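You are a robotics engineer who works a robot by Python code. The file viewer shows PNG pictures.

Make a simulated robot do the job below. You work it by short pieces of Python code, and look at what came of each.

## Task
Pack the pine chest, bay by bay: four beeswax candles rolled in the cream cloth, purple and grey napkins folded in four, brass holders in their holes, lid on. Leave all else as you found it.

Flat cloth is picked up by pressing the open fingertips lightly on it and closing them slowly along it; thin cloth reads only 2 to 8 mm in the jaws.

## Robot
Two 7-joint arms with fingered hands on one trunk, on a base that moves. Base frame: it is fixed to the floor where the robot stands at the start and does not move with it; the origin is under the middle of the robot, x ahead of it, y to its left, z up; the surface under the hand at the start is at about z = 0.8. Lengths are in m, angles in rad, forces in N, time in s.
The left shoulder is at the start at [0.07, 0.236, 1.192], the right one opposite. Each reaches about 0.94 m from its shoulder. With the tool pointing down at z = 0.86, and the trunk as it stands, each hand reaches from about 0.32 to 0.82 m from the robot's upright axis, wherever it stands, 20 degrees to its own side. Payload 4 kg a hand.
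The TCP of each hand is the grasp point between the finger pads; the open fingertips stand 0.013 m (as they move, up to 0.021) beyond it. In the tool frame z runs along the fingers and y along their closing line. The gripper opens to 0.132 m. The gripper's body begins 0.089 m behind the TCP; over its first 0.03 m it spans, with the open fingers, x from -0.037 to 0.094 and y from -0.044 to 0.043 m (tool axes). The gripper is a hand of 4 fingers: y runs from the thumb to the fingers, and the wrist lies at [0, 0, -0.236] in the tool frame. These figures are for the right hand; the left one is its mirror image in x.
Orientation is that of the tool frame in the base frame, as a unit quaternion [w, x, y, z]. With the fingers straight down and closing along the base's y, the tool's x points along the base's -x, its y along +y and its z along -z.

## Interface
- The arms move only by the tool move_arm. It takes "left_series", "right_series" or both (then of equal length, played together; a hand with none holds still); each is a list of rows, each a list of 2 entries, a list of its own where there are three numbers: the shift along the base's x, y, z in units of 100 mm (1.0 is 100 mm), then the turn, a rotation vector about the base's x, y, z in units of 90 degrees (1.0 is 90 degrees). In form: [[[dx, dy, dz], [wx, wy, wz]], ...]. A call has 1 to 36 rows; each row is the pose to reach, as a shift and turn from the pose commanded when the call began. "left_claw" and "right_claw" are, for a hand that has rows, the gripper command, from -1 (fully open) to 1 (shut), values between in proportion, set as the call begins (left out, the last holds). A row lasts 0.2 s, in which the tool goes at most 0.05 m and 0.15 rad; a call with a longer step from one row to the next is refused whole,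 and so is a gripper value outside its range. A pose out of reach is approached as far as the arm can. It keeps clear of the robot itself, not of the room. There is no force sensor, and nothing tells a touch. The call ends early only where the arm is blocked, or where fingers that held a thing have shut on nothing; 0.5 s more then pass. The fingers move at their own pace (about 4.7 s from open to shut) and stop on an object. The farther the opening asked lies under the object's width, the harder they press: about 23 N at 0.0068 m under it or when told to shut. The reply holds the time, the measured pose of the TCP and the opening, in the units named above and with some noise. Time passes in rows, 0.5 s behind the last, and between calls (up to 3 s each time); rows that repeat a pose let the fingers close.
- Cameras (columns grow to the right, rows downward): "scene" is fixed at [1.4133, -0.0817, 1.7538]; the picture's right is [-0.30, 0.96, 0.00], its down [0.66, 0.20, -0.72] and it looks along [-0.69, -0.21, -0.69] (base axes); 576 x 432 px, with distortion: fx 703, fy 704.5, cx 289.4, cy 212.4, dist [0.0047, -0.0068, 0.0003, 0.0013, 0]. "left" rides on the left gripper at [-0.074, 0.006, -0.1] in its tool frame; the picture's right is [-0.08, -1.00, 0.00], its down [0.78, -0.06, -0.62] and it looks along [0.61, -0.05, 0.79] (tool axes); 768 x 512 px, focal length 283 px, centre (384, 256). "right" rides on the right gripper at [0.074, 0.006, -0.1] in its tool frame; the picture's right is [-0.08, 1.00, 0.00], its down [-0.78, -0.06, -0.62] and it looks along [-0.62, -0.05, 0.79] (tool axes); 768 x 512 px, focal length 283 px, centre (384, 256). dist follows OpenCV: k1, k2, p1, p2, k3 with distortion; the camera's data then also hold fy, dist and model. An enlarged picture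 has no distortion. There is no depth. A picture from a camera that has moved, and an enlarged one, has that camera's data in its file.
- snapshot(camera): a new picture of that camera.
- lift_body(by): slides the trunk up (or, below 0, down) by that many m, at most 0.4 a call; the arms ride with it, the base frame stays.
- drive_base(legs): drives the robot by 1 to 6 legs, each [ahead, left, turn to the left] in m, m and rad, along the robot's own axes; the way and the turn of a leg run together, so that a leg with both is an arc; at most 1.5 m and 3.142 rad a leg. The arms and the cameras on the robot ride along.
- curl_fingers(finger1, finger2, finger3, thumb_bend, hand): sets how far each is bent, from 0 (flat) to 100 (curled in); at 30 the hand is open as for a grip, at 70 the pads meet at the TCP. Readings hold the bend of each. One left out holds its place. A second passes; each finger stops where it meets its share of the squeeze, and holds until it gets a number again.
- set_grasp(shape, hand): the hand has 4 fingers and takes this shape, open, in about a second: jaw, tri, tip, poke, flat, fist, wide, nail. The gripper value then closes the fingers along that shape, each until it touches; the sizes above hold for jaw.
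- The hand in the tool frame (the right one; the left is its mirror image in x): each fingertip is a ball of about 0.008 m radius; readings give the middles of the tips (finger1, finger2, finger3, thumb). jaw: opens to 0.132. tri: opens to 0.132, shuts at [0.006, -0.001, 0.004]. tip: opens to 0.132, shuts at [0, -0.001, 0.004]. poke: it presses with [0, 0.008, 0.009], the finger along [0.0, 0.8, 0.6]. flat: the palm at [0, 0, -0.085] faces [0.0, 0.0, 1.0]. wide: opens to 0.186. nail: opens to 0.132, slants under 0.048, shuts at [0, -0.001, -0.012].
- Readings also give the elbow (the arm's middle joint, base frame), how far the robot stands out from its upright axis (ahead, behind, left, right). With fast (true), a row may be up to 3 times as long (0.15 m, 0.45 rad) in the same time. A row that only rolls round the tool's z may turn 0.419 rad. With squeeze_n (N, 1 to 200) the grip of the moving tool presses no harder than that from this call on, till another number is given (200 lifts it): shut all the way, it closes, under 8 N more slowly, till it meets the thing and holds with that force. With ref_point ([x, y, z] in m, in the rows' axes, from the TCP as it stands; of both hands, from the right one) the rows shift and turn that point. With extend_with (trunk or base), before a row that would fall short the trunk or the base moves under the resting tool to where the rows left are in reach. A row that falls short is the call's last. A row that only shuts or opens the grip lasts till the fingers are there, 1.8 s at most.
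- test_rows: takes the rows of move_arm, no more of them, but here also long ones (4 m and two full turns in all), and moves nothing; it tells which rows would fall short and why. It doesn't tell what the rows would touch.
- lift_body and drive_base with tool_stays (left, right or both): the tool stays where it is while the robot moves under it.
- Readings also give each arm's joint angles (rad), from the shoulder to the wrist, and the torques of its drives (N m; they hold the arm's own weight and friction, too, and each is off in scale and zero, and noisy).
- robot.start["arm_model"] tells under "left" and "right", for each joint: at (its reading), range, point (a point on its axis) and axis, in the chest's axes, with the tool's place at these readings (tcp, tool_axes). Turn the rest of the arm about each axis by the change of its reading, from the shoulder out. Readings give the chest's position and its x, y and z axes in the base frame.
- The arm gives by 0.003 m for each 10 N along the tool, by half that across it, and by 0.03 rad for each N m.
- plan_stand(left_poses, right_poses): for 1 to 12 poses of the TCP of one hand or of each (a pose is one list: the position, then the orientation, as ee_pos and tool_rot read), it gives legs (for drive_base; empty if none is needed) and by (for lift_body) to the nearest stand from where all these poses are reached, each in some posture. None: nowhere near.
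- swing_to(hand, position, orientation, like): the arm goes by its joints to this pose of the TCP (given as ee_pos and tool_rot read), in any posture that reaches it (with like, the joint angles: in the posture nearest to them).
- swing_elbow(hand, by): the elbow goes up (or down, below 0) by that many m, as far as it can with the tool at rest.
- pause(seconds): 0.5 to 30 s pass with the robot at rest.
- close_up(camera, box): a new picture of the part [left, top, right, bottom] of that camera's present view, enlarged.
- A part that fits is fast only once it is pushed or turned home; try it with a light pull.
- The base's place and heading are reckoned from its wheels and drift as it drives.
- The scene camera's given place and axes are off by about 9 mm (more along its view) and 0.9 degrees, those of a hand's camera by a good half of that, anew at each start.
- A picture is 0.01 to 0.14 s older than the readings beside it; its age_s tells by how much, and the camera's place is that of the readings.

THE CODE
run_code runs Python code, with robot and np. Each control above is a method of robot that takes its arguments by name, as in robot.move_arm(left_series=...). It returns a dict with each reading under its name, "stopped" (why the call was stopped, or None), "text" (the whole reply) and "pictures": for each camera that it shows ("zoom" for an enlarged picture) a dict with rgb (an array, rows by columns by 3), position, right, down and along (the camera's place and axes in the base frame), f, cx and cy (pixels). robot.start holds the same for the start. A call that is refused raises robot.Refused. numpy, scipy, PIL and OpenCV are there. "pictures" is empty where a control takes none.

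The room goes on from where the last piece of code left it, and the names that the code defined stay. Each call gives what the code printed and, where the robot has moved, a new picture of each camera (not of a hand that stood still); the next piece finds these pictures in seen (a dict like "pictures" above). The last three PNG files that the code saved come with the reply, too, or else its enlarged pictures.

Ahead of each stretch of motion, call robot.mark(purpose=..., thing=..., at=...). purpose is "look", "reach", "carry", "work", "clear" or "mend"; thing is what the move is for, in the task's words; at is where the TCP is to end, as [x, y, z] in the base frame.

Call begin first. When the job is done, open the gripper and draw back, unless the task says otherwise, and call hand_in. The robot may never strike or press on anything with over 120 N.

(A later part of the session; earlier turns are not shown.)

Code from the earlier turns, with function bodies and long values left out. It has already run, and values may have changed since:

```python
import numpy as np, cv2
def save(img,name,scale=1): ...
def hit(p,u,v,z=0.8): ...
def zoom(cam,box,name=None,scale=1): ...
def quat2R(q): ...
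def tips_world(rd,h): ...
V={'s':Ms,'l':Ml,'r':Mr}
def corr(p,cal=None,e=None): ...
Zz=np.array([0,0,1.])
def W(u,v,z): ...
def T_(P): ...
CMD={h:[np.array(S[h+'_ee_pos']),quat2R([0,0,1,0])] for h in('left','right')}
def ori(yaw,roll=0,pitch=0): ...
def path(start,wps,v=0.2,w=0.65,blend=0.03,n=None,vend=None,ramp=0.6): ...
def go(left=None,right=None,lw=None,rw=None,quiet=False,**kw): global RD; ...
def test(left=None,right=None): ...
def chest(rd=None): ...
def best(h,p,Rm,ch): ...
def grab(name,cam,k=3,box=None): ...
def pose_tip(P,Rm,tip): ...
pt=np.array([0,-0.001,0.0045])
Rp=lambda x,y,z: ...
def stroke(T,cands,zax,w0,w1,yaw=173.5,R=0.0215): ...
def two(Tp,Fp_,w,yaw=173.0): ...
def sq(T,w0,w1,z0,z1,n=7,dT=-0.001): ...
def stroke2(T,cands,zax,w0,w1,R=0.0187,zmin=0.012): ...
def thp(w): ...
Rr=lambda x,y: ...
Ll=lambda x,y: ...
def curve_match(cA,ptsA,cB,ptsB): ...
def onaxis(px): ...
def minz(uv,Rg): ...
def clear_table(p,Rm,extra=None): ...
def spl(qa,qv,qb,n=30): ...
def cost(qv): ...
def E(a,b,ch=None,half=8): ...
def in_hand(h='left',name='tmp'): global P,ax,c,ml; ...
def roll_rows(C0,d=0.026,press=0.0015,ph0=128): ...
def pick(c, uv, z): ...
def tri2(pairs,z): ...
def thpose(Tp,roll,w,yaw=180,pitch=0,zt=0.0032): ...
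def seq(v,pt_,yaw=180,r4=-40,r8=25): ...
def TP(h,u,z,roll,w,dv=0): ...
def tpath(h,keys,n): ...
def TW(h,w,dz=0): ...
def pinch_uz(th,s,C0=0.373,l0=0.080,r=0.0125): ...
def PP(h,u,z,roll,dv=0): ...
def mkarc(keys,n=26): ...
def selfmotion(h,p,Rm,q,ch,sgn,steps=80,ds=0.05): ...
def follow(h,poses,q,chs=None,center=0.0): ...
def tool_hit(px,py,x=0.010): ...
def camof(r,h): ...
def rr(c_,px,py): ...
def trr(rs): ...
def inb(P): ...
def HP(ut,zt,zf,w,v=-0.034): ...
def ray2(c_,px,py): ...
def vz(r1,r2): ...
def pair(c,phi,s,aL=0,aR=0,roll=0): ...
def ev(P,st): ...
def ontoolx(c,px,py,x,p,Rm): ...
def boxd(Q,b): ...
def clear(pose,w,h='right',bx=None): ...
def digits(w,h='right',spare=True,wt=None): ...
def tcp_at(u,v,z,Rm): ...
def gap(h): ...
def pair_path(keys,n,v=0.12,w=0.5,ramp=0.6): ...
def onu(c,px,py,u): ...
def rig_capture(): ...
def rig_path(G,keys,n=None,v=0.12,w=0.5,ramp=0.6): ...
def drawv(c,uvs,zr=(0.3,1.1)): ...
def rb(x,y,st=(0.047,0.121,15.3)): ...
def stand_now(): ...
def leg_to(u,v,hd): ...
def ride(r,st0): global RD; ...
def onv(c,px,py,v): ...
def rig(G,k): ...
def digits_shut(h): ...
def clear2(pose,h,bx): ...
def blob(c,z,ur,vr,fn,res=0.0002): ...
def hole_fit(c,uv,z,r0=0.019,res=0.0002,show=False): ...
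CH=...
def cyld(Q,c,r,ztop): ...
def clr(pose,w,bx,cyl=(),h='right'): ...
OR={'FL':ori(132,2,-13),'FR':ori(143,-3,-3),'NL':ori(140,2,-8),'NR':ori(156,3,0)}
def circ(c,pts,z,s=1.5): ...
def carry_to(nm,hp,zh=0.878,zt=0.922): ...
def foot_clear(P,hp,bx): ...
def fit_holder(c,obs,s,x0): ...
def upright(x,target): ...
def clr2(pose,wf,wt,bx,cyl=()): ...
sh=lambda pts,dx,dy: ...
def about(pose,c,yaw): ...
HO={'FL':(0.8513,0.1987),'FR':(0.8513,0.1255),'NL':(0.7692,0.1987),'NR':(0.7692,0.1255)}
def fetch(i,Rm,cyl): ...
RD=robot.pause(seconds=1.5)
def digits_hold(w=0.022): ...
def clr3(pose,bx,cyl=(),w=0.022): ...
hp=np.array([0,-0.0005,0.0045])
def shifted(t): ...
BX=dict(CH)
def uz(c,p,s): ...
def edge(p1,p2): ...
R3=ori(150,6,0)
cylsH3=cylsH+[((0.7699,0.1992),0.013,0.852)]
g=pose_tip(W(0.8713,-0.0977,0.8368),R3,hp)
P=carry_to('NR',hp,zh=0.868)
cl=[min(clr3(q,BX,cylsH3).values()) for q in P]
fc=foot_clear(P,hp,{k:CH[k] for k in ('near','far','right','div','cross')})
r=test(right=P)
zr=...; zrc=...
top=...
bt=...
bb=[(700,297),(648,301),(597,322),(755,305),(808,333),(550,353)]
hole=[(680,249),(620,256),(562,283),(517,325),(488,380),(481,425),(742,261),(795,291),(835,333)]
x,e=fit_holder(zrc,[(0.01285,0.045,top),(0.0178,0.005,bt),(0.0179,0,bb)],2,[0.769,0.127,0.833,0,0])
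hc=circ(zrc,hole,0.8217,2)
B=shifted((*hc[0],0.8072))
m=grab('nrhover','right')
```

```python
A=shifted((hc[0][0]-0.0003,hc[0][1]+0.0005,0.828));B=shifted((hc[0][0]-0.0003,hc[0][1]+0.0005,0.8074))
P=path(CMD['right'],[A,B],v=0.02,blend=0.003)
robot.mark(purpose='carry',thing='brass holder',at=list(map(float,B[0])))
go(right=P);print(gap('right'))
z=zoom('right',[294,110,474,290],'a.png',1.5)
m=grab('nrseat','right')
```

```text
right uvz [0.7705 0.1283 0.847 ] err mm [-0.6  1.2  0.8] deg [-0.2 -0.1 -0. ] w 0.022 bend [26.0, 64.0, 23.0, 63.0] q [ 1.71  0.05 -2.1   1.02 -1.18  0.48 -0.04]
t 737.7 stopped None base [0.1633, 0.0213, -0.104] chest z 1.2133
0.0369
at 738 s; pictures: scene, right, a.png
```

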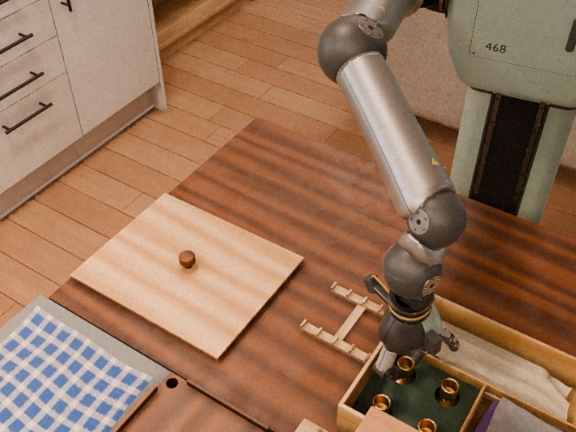

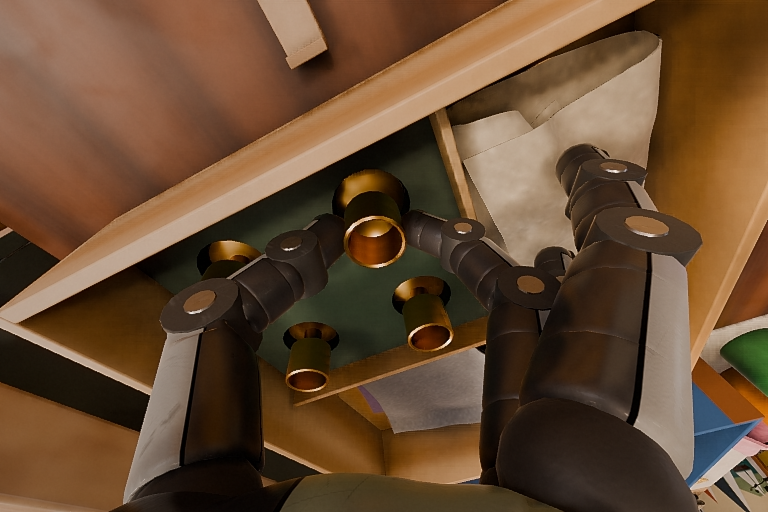

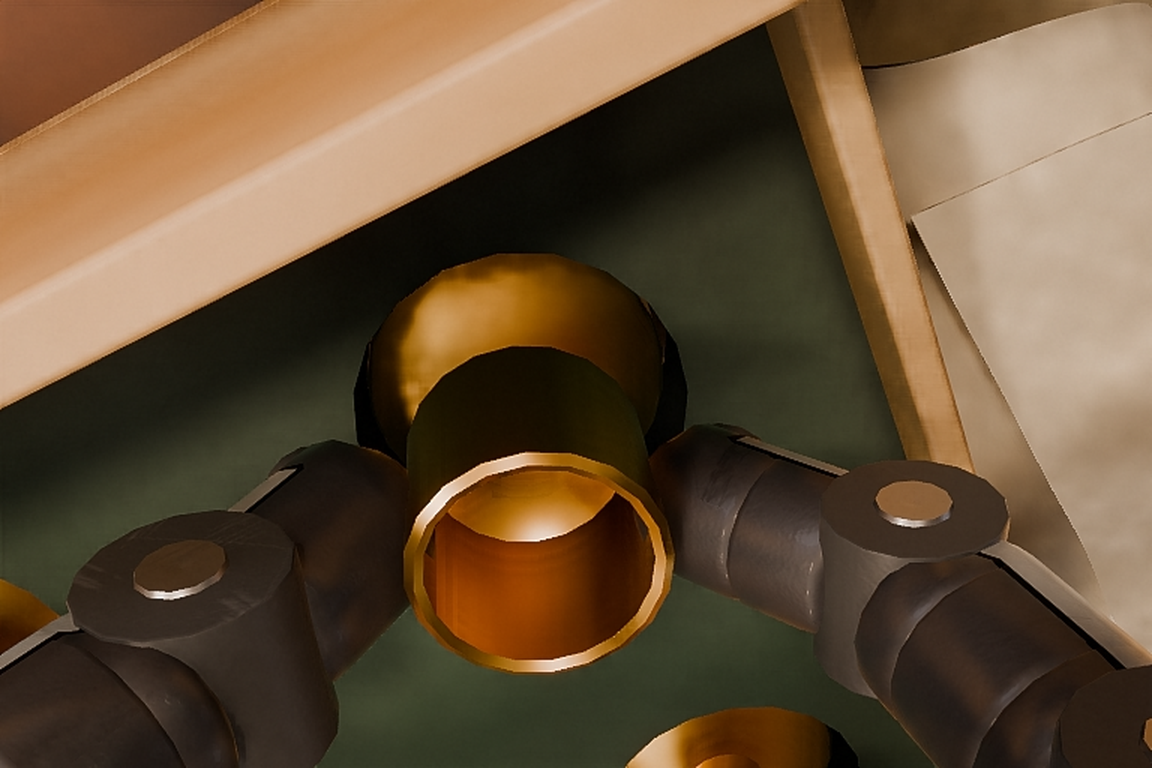

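```python
zk=zoom('scene',[160,236,216,282],'a.png',1.5)
zl=zoom('scene',[60,180,316,372],'b.png',2)
z=zoom('scene',[180,310,260,370],'c.png',1.5)
```

```text
at 738 s; pictures: a.png, b.png, c.png
```

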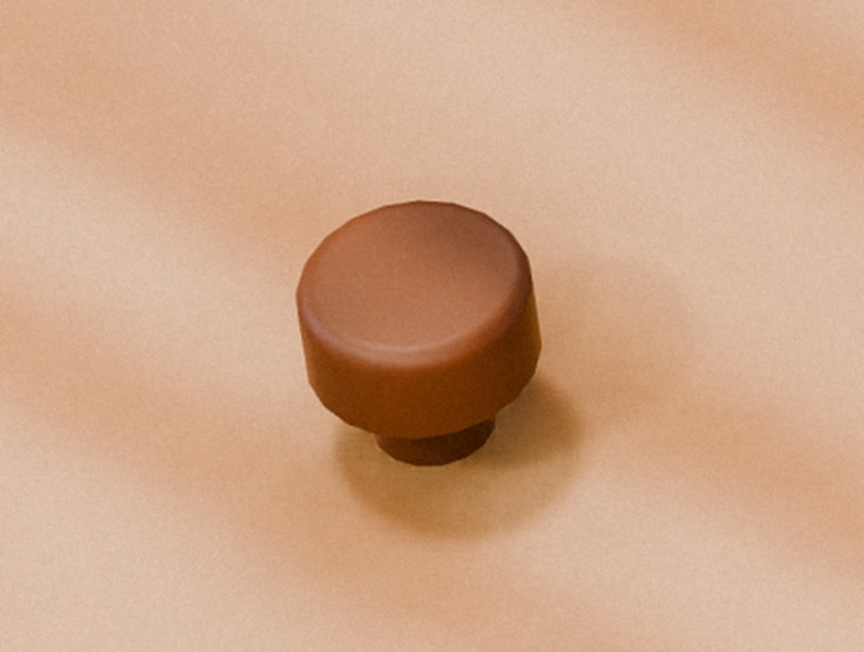

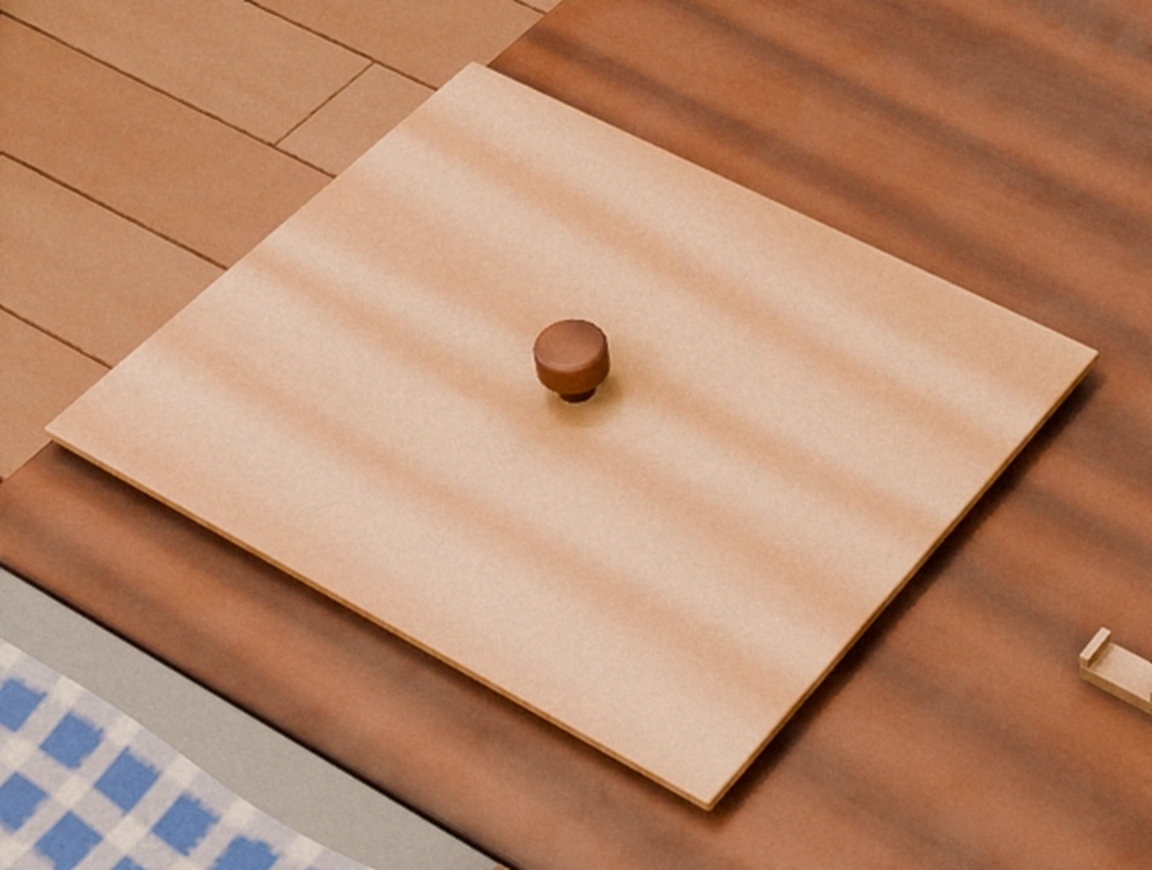

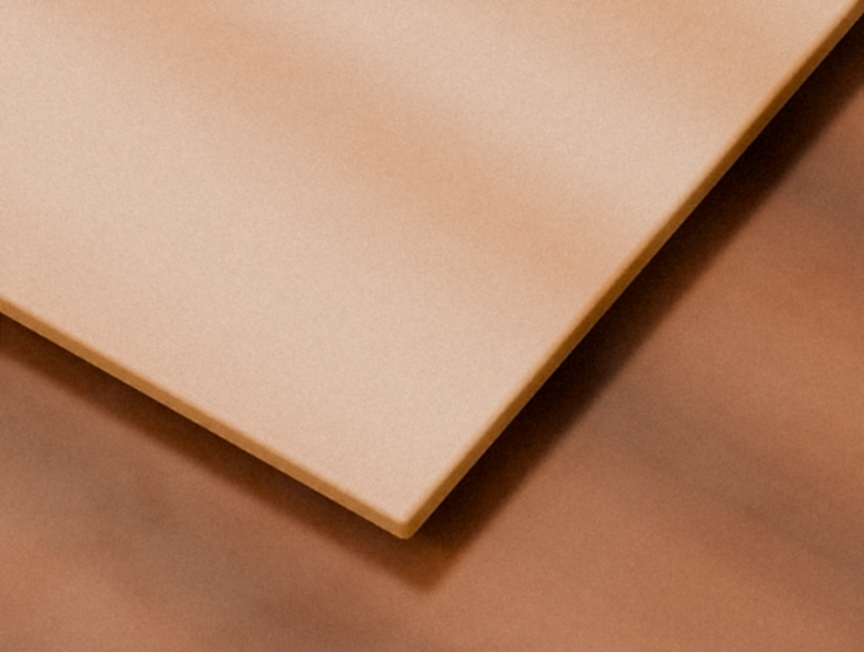

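```python
m=V['nrhover'];print(m.keys())
c=corr(m)
def H(c,pts,z,s): return np.array([T_(hit(c,(a+0.5)/s-0.5,(b+0.5)/s-0.5,z)) for a,b in pts]).round(4)
for nm,pts in dict(FRout=[(107,573)],rin=[(160,580),(530,388),(880,203),(1268,0)],farout=[(345,718),(552,842)],FLin=[(805,983)],nearout=[(1570,2),(1443,465)],nearin=[(1546,2),(1422,455)]).items():
    print(nm,H(c,pts,0.868,0.7).tolist())
r=robot.snapshot(camera='left');save(r['pictures']['left']['rgb'],'a.png',1.5)
ch=chest()
for yaw in (80,90,100,110,120,130,140,150,160,180):
    for pitch in (0,-4):
        Rm=ori(yaw,0,pitch)
        print(yaw,pitch,[round(best('right',W(u_,v_,z_),Rm,ch)[0],2) for u_,v_,z_ in ((0.765,-0.308,0.835),(0.765,-0.308,0.935),(0.765,0,0.935),(0.767,0.249,0.935),(0.767,0.249,0.895))])
```

```text
dict_keys(['position', 'right', 'down', 'along', 'f', 'cx', 'cy', 'rgb', 'cam', 'tool', 'tips', 'q', 'rd'])
FRout [[0.9003, 0.081, 0.868]]
rin [[0.8939, 0.0868, 0.868], [0.8012, 0.0868, 0.868], [0.7338, 0.0864, 0.868], [0.6754, 0.0863, 0.868]]
farout [[0.9012, 0.1373, 0.868], [0.9016, 0.2185, 0.868]]
FLin [[0.8954, 0.4136, 0.868]]
nearout [[0.6323, 0.1056, 0.868], [0.6313, 0.1943, 0.868]]
nearin [[0.6358, 0.104, 0.868], [0.6369, 0.1883, 0.868]]
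80 0 [0.1, 0.02, 0.15, 0.04, 0.04]
80 -4 [0.13, 0.02, 0.15, 0.08, 0.08]
90 0 [0.1, 0.02, 0.15, 0.05, 0.04]
90 -4 [0.14, 0.02, 0.16, 0.11, 0.1]
100 0 [0.1, 0.02, 0.16, 0.05, 0.04]
100 -4 [0.14, 0.02, 0.17, 0.12, 0.12]
110 0 [0.1, 0.02, 0.16, 0.05, 0.04]
110 -4 [0.15, 0.02, 0.17, 0.14, 0.14]
120 0 [0.11, 0.02, 0.16, 0.05, 0.04]
120 -4 [0.15, 0.02, 0.18, 0.15, 0.15]
130 0 [0.11, 0.02, 0.17, 0.05, 0.04]
130 -4 [0.15, 0.02, 0.18, 0.16, 0.16]
140 0 [0.11, 0.02, 0.17, 0.05, 0.04]
140 -4 [0.15, 0.02, 0.19, 0.17, 0.17]
150 0 [0.11, 0.02, 0.17, 0.05, 0.04]
150 -4 [0.15, 0.02, 0.19, 0.17, 0.17]
160 0 [0.11, 0.02, 0.17, 0.05, 0.04]
160 -4 [0.14, 0.02, 0.19, 0.17, 0.16]
180 0 [0.12, 0.02, 0.17, 0.05, 0.04]
180 -4 [0.14, 0.02, 0.19, 0.15, 0.15]
at 738 s; pictures: a.png
```

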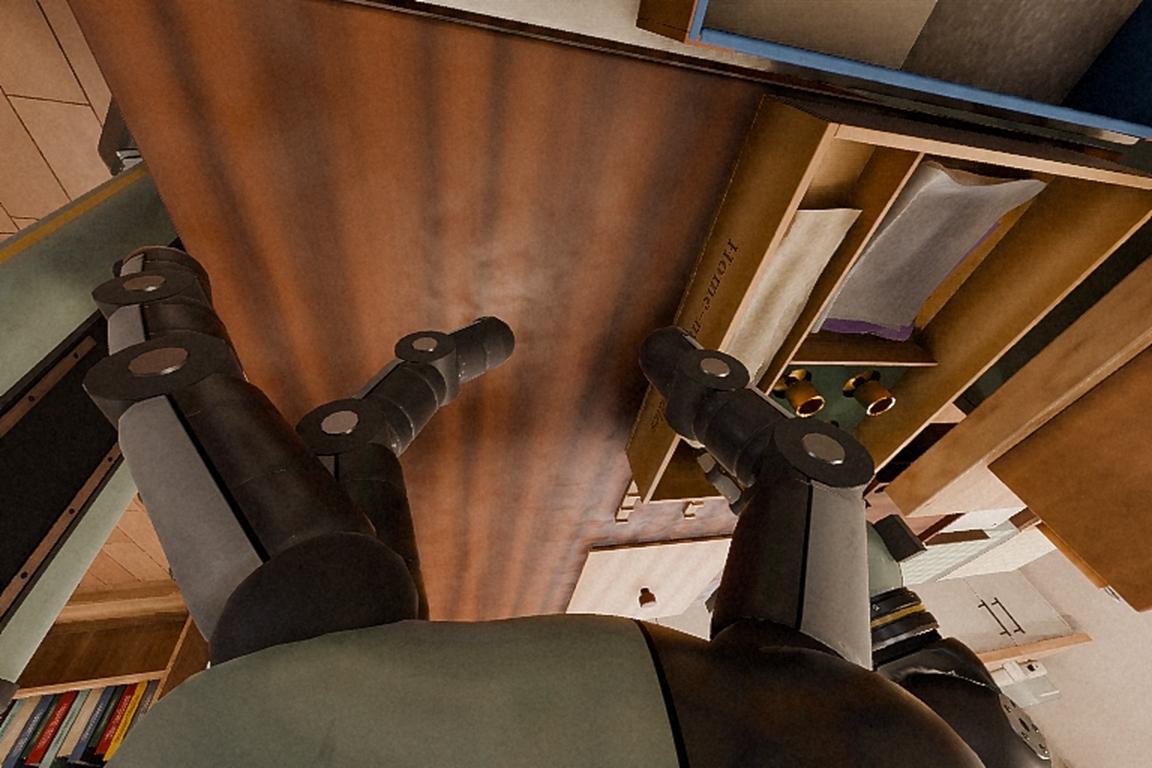

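```python
print([ (np.round(j['range'],2)) for j in (robot.start['arm_model']['right']['joints'] if 'joints' in robot.start['arm_model']['right'] else [])])
pts_=((0.765,-0.308,0.835),(0.765,-0.308,0.88),(0.765,-0.25,0.925),(0.765,0,0.925),(0.767,0.249,0.925),(0.767,0.249,0.895))
for yaw,roll,pitch in ((150,0,0),(150,0,-4),(150,0,-8),(150,-4,-4),(150,-4,0),(120,0,-6),(180,-4,-4),(180,0,-6),(135,-3,-6)):
    Rm=ori(yaw,roll,pitch);o=[best('right',W(*q_),Rm,ch) for q_ in pts_]
    print(yaw,roll,pitch,[round(b_[0],2) for b_ in o],np.round(o[2][1],2),np.round(o[-1][1],2))
```

```text
[]
150 0 0 [0.11, 0.04, 0.02, 0.17, 0.05, 0.04] [ 1.87  0.99 -1.96  1.5  -1.45  0.18 -0.37] [ 1.79 -0.36 -2.38  0.7  -1.07  0.79  0.32]
150 0 -4 [0.15, 0.07, 0.03, 0.19, 0.17, 0.17] [ 1.82  1.06 -1.86  1.53 -1.44  0.15 -0.4 ] [ 1.73 -0.23 -2.06  0.76 -1.22  0.47  0.19]
150 0 -8 [0.19, 0.11, 0.06, 0.22, 0.25, 0.25] [ 1.77  1.12 -1.78  1.56 -1.41  0.15 -0.42] [ 1.7  -0.12 -1.91  0.91 -1.22  0.3   0.21]
150 -4 -4 [0.17, 0.09, 0.04, 0.19, 0.17, 0.17] [ 1.8   1.09 -1.82  1.61 -1.43  0.06 -0.35] [ 1.72 -0.23 -2.    0.79 -1.27  0.34  0.19]
150 -4 0 [0.13, 0.05, 0.02, 0.17, 0.04, 0.04] [ 1.85  1.02 -1.91  1.58 -1.45  0.08 -0.32] [ 1.77 -0.37 -2.3   0.7  -1.17  0.66  0.27]
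120 0 -6 [0.17, 0.09, 0.04, 0.19, 0.2, 0.2] [ 1.78  1.1  -1.8   1.6  -1.42  0.08  0.16] [ 1.71 -0.2  -1.95  0.82 -1.27  0.31  0.72]
180 -4 -4 [0.18, 0.1, 0.05, 0.2, 0.21, 0.21] [ 1.8   1.09 -1.83  1.57 -1.42  0.12 -0.91] [ 1.72 -0.19 -1.99  0.83 -1.23  0.36 -0.32]
180 0 -6 [0.15, 0.07, 0.04, 0.21, 0.2, 0.2] [ 1.83  1.04 -1.89  1.48 -1.43  0.22 -0.96] [ 1.73 -0.2  -2.07  0.79 -1.18  0.52 -0.32]
135 -3 -6 [0.18, 0.1, 0.04, 0.19, 0.2, 0.19] [ 1.78  1.11 -1.79  1.63 -1.42  0.05 -0.09] [ 1.71 -0.2  -1.96  0.84 -1.27  0.29  0.47]
at 738 s; pictures: none, as the robot has not moved
```

```python
RL=ori(160,-2,-6);kp=np.array([0.006,-0.001,0.0045])
cyl4=cylsH3+[((0.7702,0.127),0.013,0.852)]
p,R0=CMD['right']
hov=pose_tip(W(0.765,-0.308,0.874),RL,kp)
P=path(CMD['right'],[(p+0.034*Zz,R0),pose_tip(W(0.77,0.095,0.905),R0,pt),pose_tip(W(0.767,-0.24,0.90),RL,kp),hov],v=0.24,w=0.5,blend=0.02)
cl=[min(clr(q,0.038,BX,cyl4).values()) for q in P];r=test(right=P);print(np.round(cl,4),r['text'][:40])
if min(cl)>0.003 and 'fall short' not in r['text']:
    robot.mark(purpose='clear',thing='brass holder',at=list(map(float,CMD['right'][0])))
    go(right=[CMD['right']]*2,rw=0.038,quiet=True);print(gap('right'),RD['right_bend'])
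    if gap('right')>0.048:
        robot.mark(purpose='reach',thing='lid',at=list(map(float,P[-1][0])))
        go(right=P)
        zr=zoom('right',[284,80,484,240],'a.png',1.5);zr['cam']='right';zrc=corr(zr)
        zoom('scene',[325,270,576,432],'b.png',2)
```

```text
every row is in reach
right fingertips at the last pose, as now bent (base frame): [[0.576, -0.474, 0.871], [0.638, -0.49, 0.874], [0.601, -0.435, 0.876], [0.669, -0.513, 0.877]]
[0.0051 0.013  0.0211 0.0366 0.0563 0.0659 0.066  0.0824 0.0813 0.0781 0.0641 0.0557 0.0542] every row is in reach
right fingertips a
0.0558 [1.0, 59.0, 2.0, 59.0]
right uvz [ 0.7658 -0.3016  0.8789] err mm [ 0.   0.8 -0.2] deg [-0.1  0.3  0.1] w 0.0376 bend [1.0, 59.0, 2.0, 59.0] q [ 1.92  1.12 -2.15  1.52 -1.21  0.2  -0.65]
t 743.9 stopped None base [0.1633, 0.0213, -0.104] chest z 1.2144
at 744 s; pictures: scene, right, a.png, b.png
```

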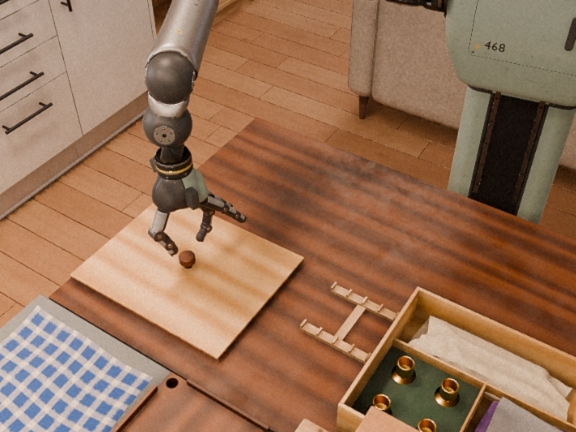

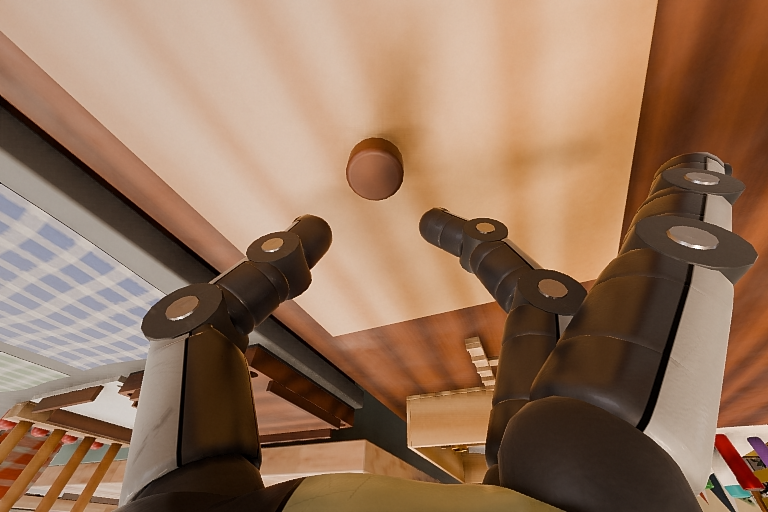

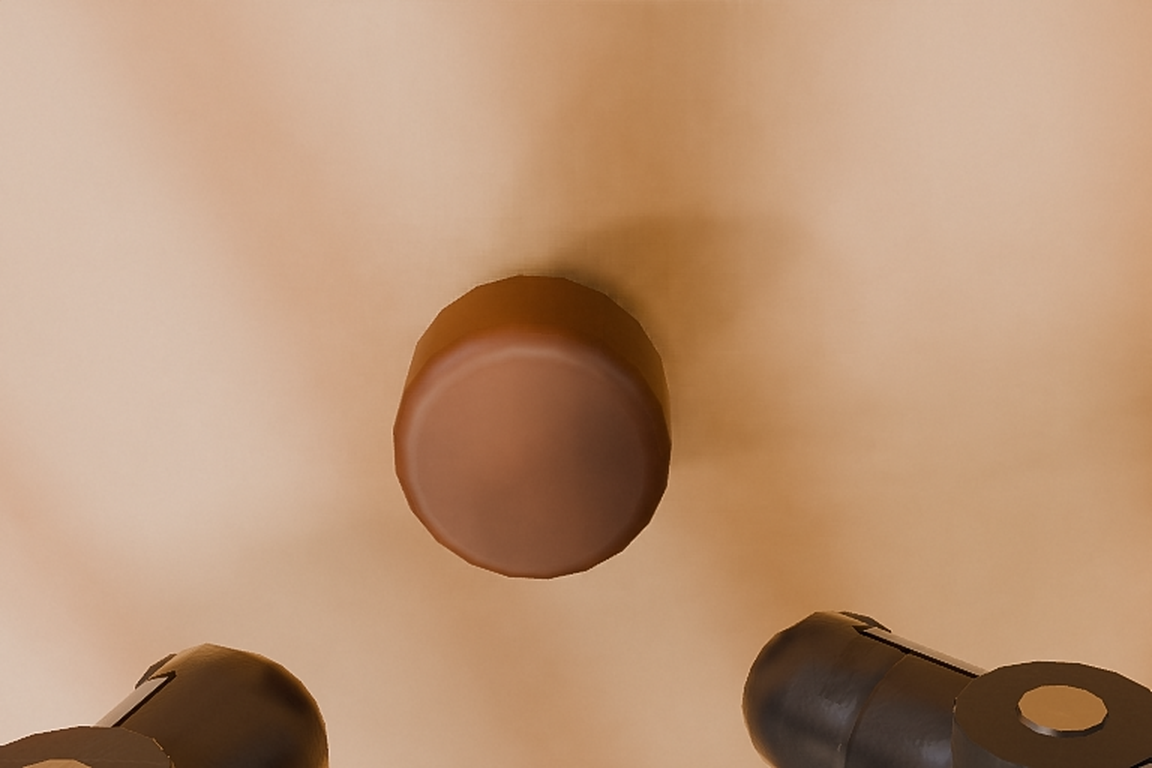

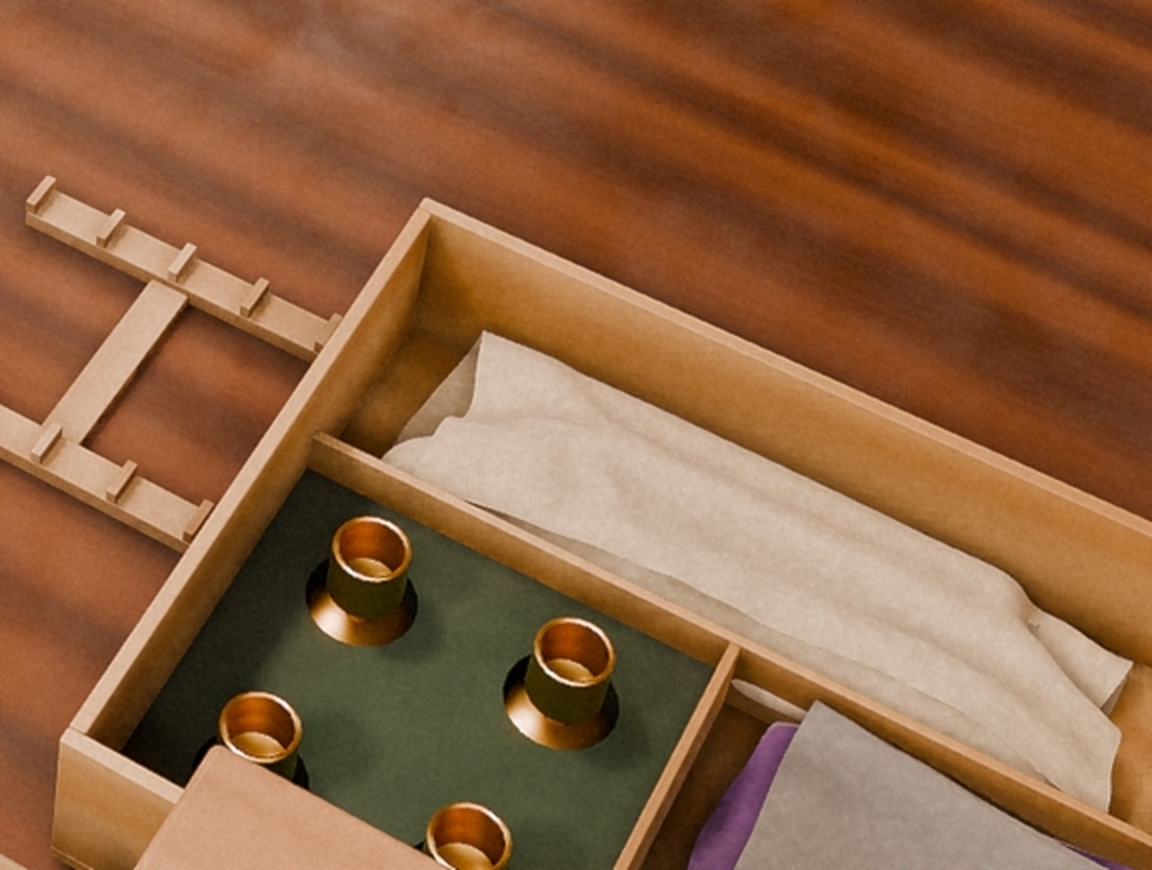

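```python
top=[(394,440),(399,482),(425,531),(465,560),(510,576),(550,578),(590,570),(625,549),(657,510),(671,460)]
bot=[(416,345),(442,308),(480,285),(525,275),(575,279),(612,299),(640,325),(660,358)]
for z_ in (0.834,0.836,0.838): print(z_,circ(zrc,top,z_))
for z_ in (0.822,0.824,0.826): print(z_,circ(zrc,bot,z_))
m=grab('knobhover','right');c=corr(m)
gl=grab('chestL','left',box=None)
save(m['rgb'],'a.png',0.7)
zl=zoom('left',[420,50,768,350],'b.png',2)
zs0=zoom('scene',[325,270,576,432]);zs0['cam']='scene'
```

```text
0.834 (array([ 0.7663, -0.3068]), 0.0152, 0.0002)
0.836 (array([ 0.7658, -0.3078]), 0.015, 0.0002)
0.838 (array([ 0.7652, -0.3087]), 0.0147, 0.0002)
0.822 (array([ 0.7662, -0.3072]), 0.0152, 0.0002)
0.824 (array([ 0.7657, -0.308 ]), 0.015, 0.0002)
0.826 (array([ 0.7652, -0.3089]), 0.0148, 0.0002)
at 744 s; pictures: a.png, b.png
```

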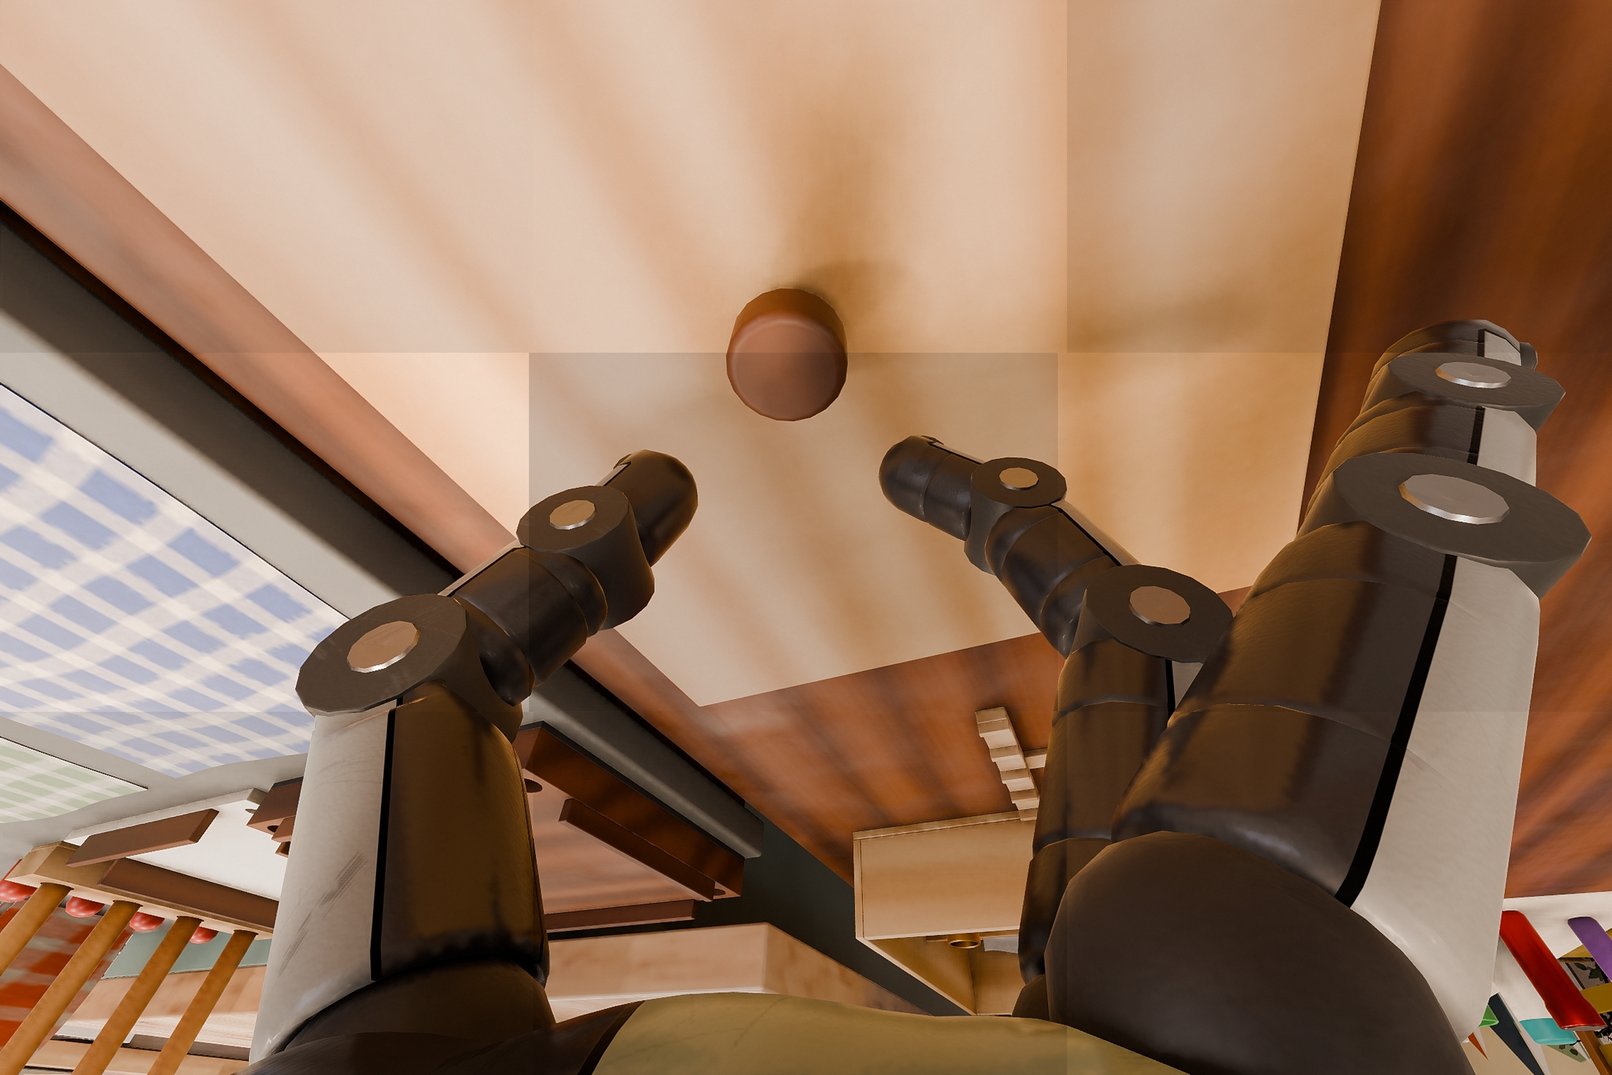

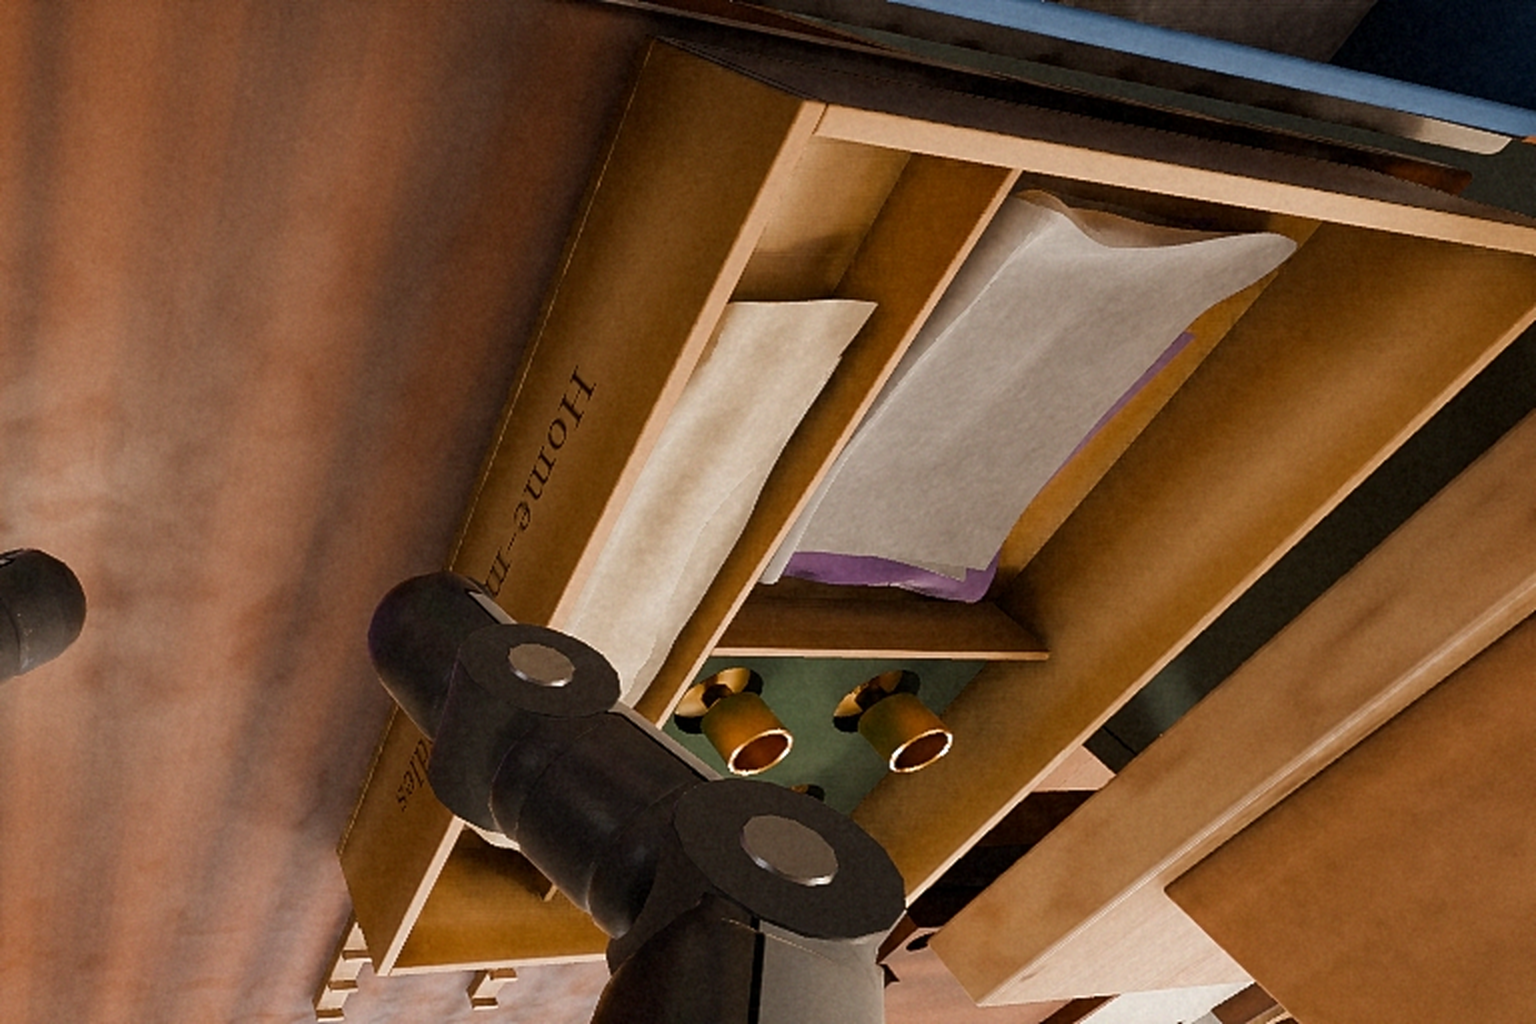

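```python
for nm,pts in dict(far=[(0,65),(260,305),(515,540),(698,706)],near=[(1380,0),(1338,270),(1298,535)],left=[(698,706),(1040,633),(1245,589)]).items():
    print(nm,H(c,pts,0.8104,0.7).tolist())
zl['cam']='left';cl_=corr(zl)
print('L chest',H(cl_,[(806,99),(376,974),(545,624),(1536,224),(1200,165)],0.868,2).tolist())
cs=corr(zs0);print('S chest',H(cs,[(425,198),(60,738),(1152,521),(240,466)],0.868,2).tolist())
zl2=zoom('scene',[60,180,316,372]);zl2['cam']='scene';print('S lid',H(corr(zl2),[(473,61),(1098,352),(709,805),(45,429)],0.8104,2).tolist())
save(zl2['rgb'],'a.png',2)
```

```text
far [[0.8986, -0.4289, 0.8104], [0.8988, -0.3716, 0.8104], [0.8991, -0.2726, 0.8104], [0.8981, -0.1405, 0.8104]]
near [[0.6317, -0.3211, 0.8104], [0.6314, -0.2648, 0.8104], [0.6303, -0.1621, 0.8104]]
left [[0.8981, -0.1405, 0.8104], [0.7253, -0.1375, 0.8104], [0.6461, -0.1363, 0.8104]]
L chest [[0.6312, 0.4179, 0.868], [0.6295, 0.0867, 0.868], [0.6295, 0.2798, 0.868], [0.8612, 0.4186, 0.868], [0.7413, 0.4185, 0.868]]
S chest [[0.6303, 0.0798, 0.868], [0.8948, 0.0797, 0.868], [0.6285, 0.343, 0.868], [0.7721, 0.0787, 0.868]]
S lid [[0.6301, -0.4779, 0.8104], [0.6302, -0.1428, 0.8104], [0.8956, -0.1422, 0.8104], [0.8954, -0.4775, 0.8104]]
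at 744 s; pictures: a.png
```

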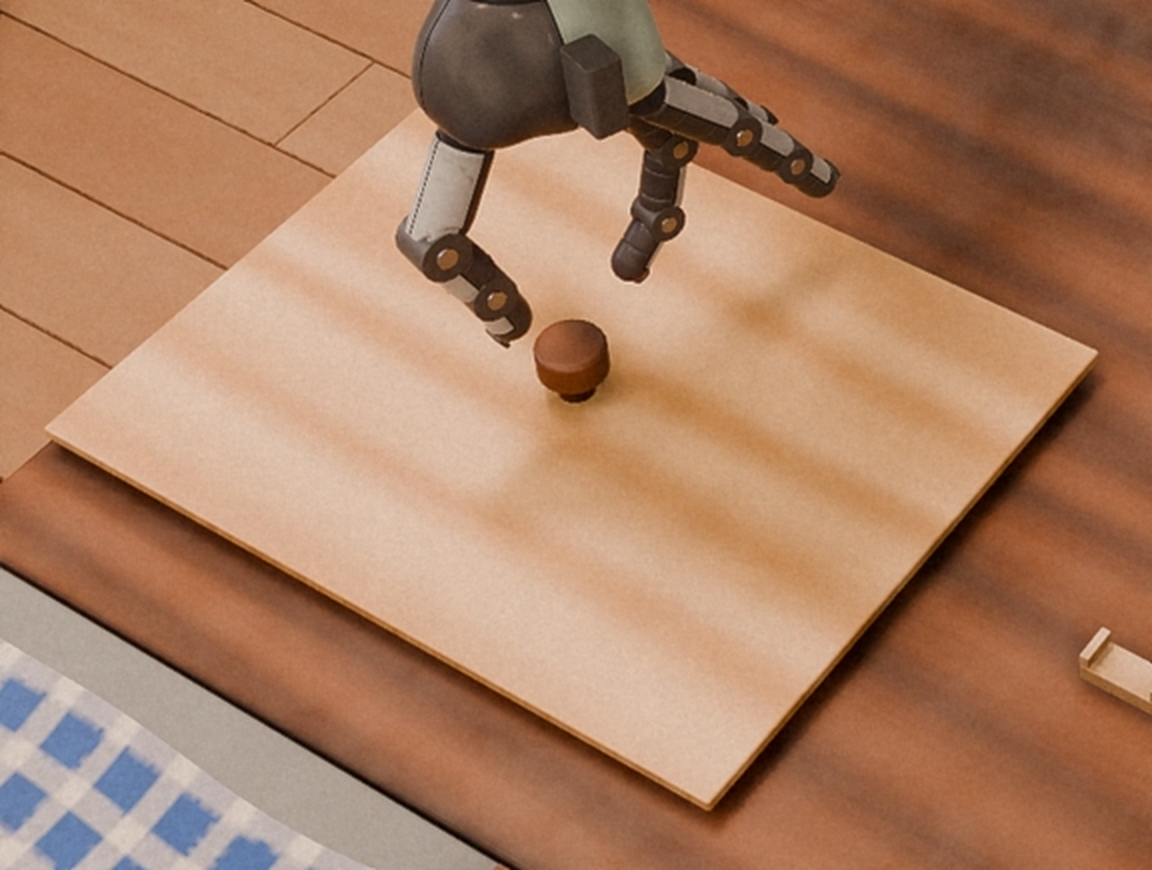

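```python
KN=np.array([0.7658,-0.3079])
g=pose_tip(W(*KN,0.830),RL,kp)
robot.mark(purpose='reach',thing='lid',at=list(map(float,g[0])))
RD=robot.set_grasp(shape='tri',hand='right');print(RD['right_fingertips'],RD['stopped'])
P=path(CMD['right'],[pose_tip(W(*KN,0.855),RL,kp),g],v=0.03,blend=0.005,n=11)
go(right=P,rw=0.048,squeeze_n=20)
print(RD['right_fingertips'],[T_(q).tolist() for q in tips_world('right')] if False else '')
zr=zoom('right',[264,110,534,290],'a.png',1.5);zr['cam']='right';zrc=corr(zr)
```

```text
[[0.0231, 0.0746, 0.0043], [0.0005, 0.0722, 0.006], [-0.0225, 0.1019, -0.0121], [-0.0005, -0.0725, 0.0053]] None
right uvz [ 0.7657 -0.3018  0.8356] err mm [-0.9  0.5  0.5] deg [-0.1  0.3  0.1] w 0.0484 bend [56.0, 56.0, 2.0, 55.0] q [ 1.82  1.11 -2.15  1.49 -1.12  0.17 -0.65]
t 749.0 stopped None base [0.1634, 0.0213, -0.104] chest z 1.2144
[[0.0232, 0.0314, 0.0049], [0.0001, 0.0308, 0.0054], [-0.0228, 0.1012, -0.011], [0.0, -0.0339, 0.0024]]
at 749 s; pictures: scene, right, a.png
```

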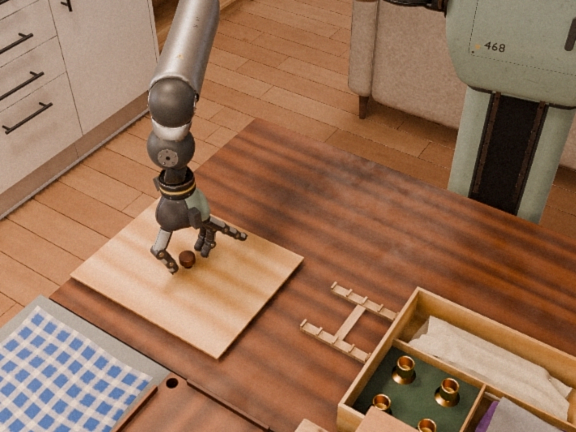

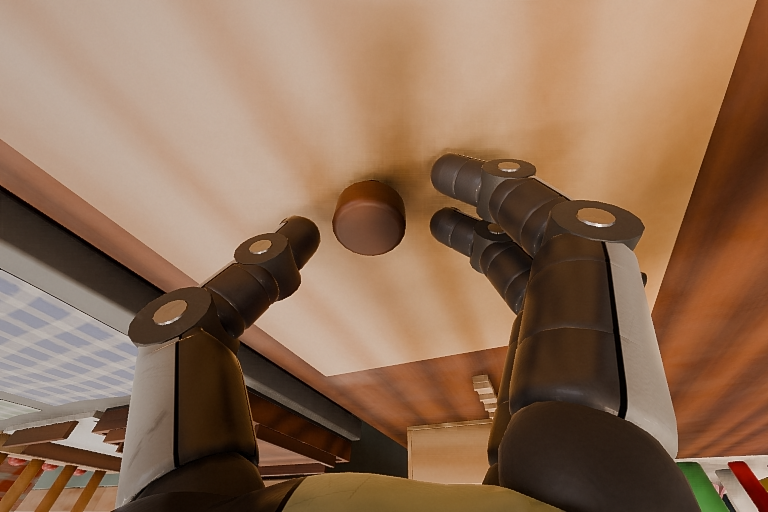

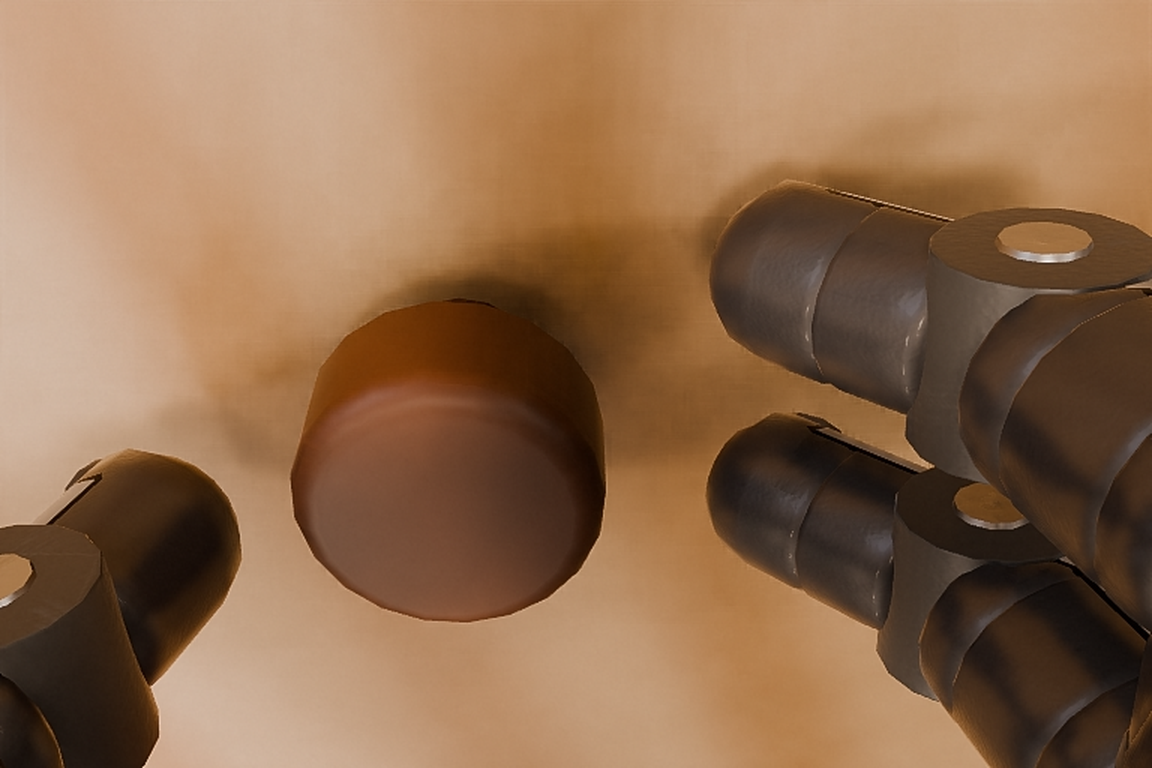

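```python
top=[(291,480),(298,525),(322,570),(365,603),(420,619),(465,622),(510,613),(555,588),(590,545),(606,490)]
bot=[(318,372),(345,335),(385,311),(430,301),(480,302),(525,316),(565,345),(592,385)]
pt_,Rt_=np.array(RD['right_ee_pos']),quat2R(RD['right_tool_rot'])
for z_ in (0.834,0.836,0.838):
    cc=circ(zrc,top,z_);print(z_,cc,(Rt_.T@(W(*cc[0],z_-0.006)-pt_)).round(4))
for z_ in (0.822,0.824,0.826): print(z_,circ(zrc,bot,z_))
```

```text
0.834 (array([ 0.7674, -0.3065]), 0.0153, 0.0005) [ 0.0045 -0.003   0.0073]
0.836 (array([ 0.7666, -0.3079]), 0.015, 0.0005) [ 0.0059 -0.0028  0.0051]
0.838 (array([ 0.7658, -0.3093]), 0.0147, 0.0005) [ 0.0073 -0.0026  0.003 ]
0.822 (array([ 0.7668, -0.3073]), 0.0153, 0.0001)
0.824 (array([ 0.7661, -0.3085]), 0.015, 0.0001)
0.826 (array([ 0.7654, -0.3097]), 0.0147, 0.0001)
at 749 s; pictures: none, as the robot has not moved
```

```python
go(right=[g]*4,rw=0,squeeze_n=20)
print(RD['right_fingertips'])
zr=zoom('right',[264,110,534,290],'a.png',1.5);zr['cam']='right';zrc=corr(zr)
zl3=zoom('scene',[60,180,316,372],'b.png',2);zl3['cam']='scene'
m=grab('knobgrip','right')
```

```text
right uvz [ 0.7658 -0.3017  0.8351] err mm [-0.7  0.6  0. ] deg [-0.1  0.4 -0. ] w 0.02 bend [69.0, 65.0, 20.0, 62.0] q [ 1.82  1.11 -2.15  1.49 -1.12  0.17 -0.65]
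t 752.1 stopped None base [0.1634, 0.0213, -0.104] chest z 1.2144
[[0.0227, 0.0111, 0.0041], [-0.0003, 0.0172, 0.005], [-0.0228, 0.0835, 0.0013], [-0.0001, -0.0226, 0.0029]]
at 752 s; pictures: scene, right, a.png, b.png
```

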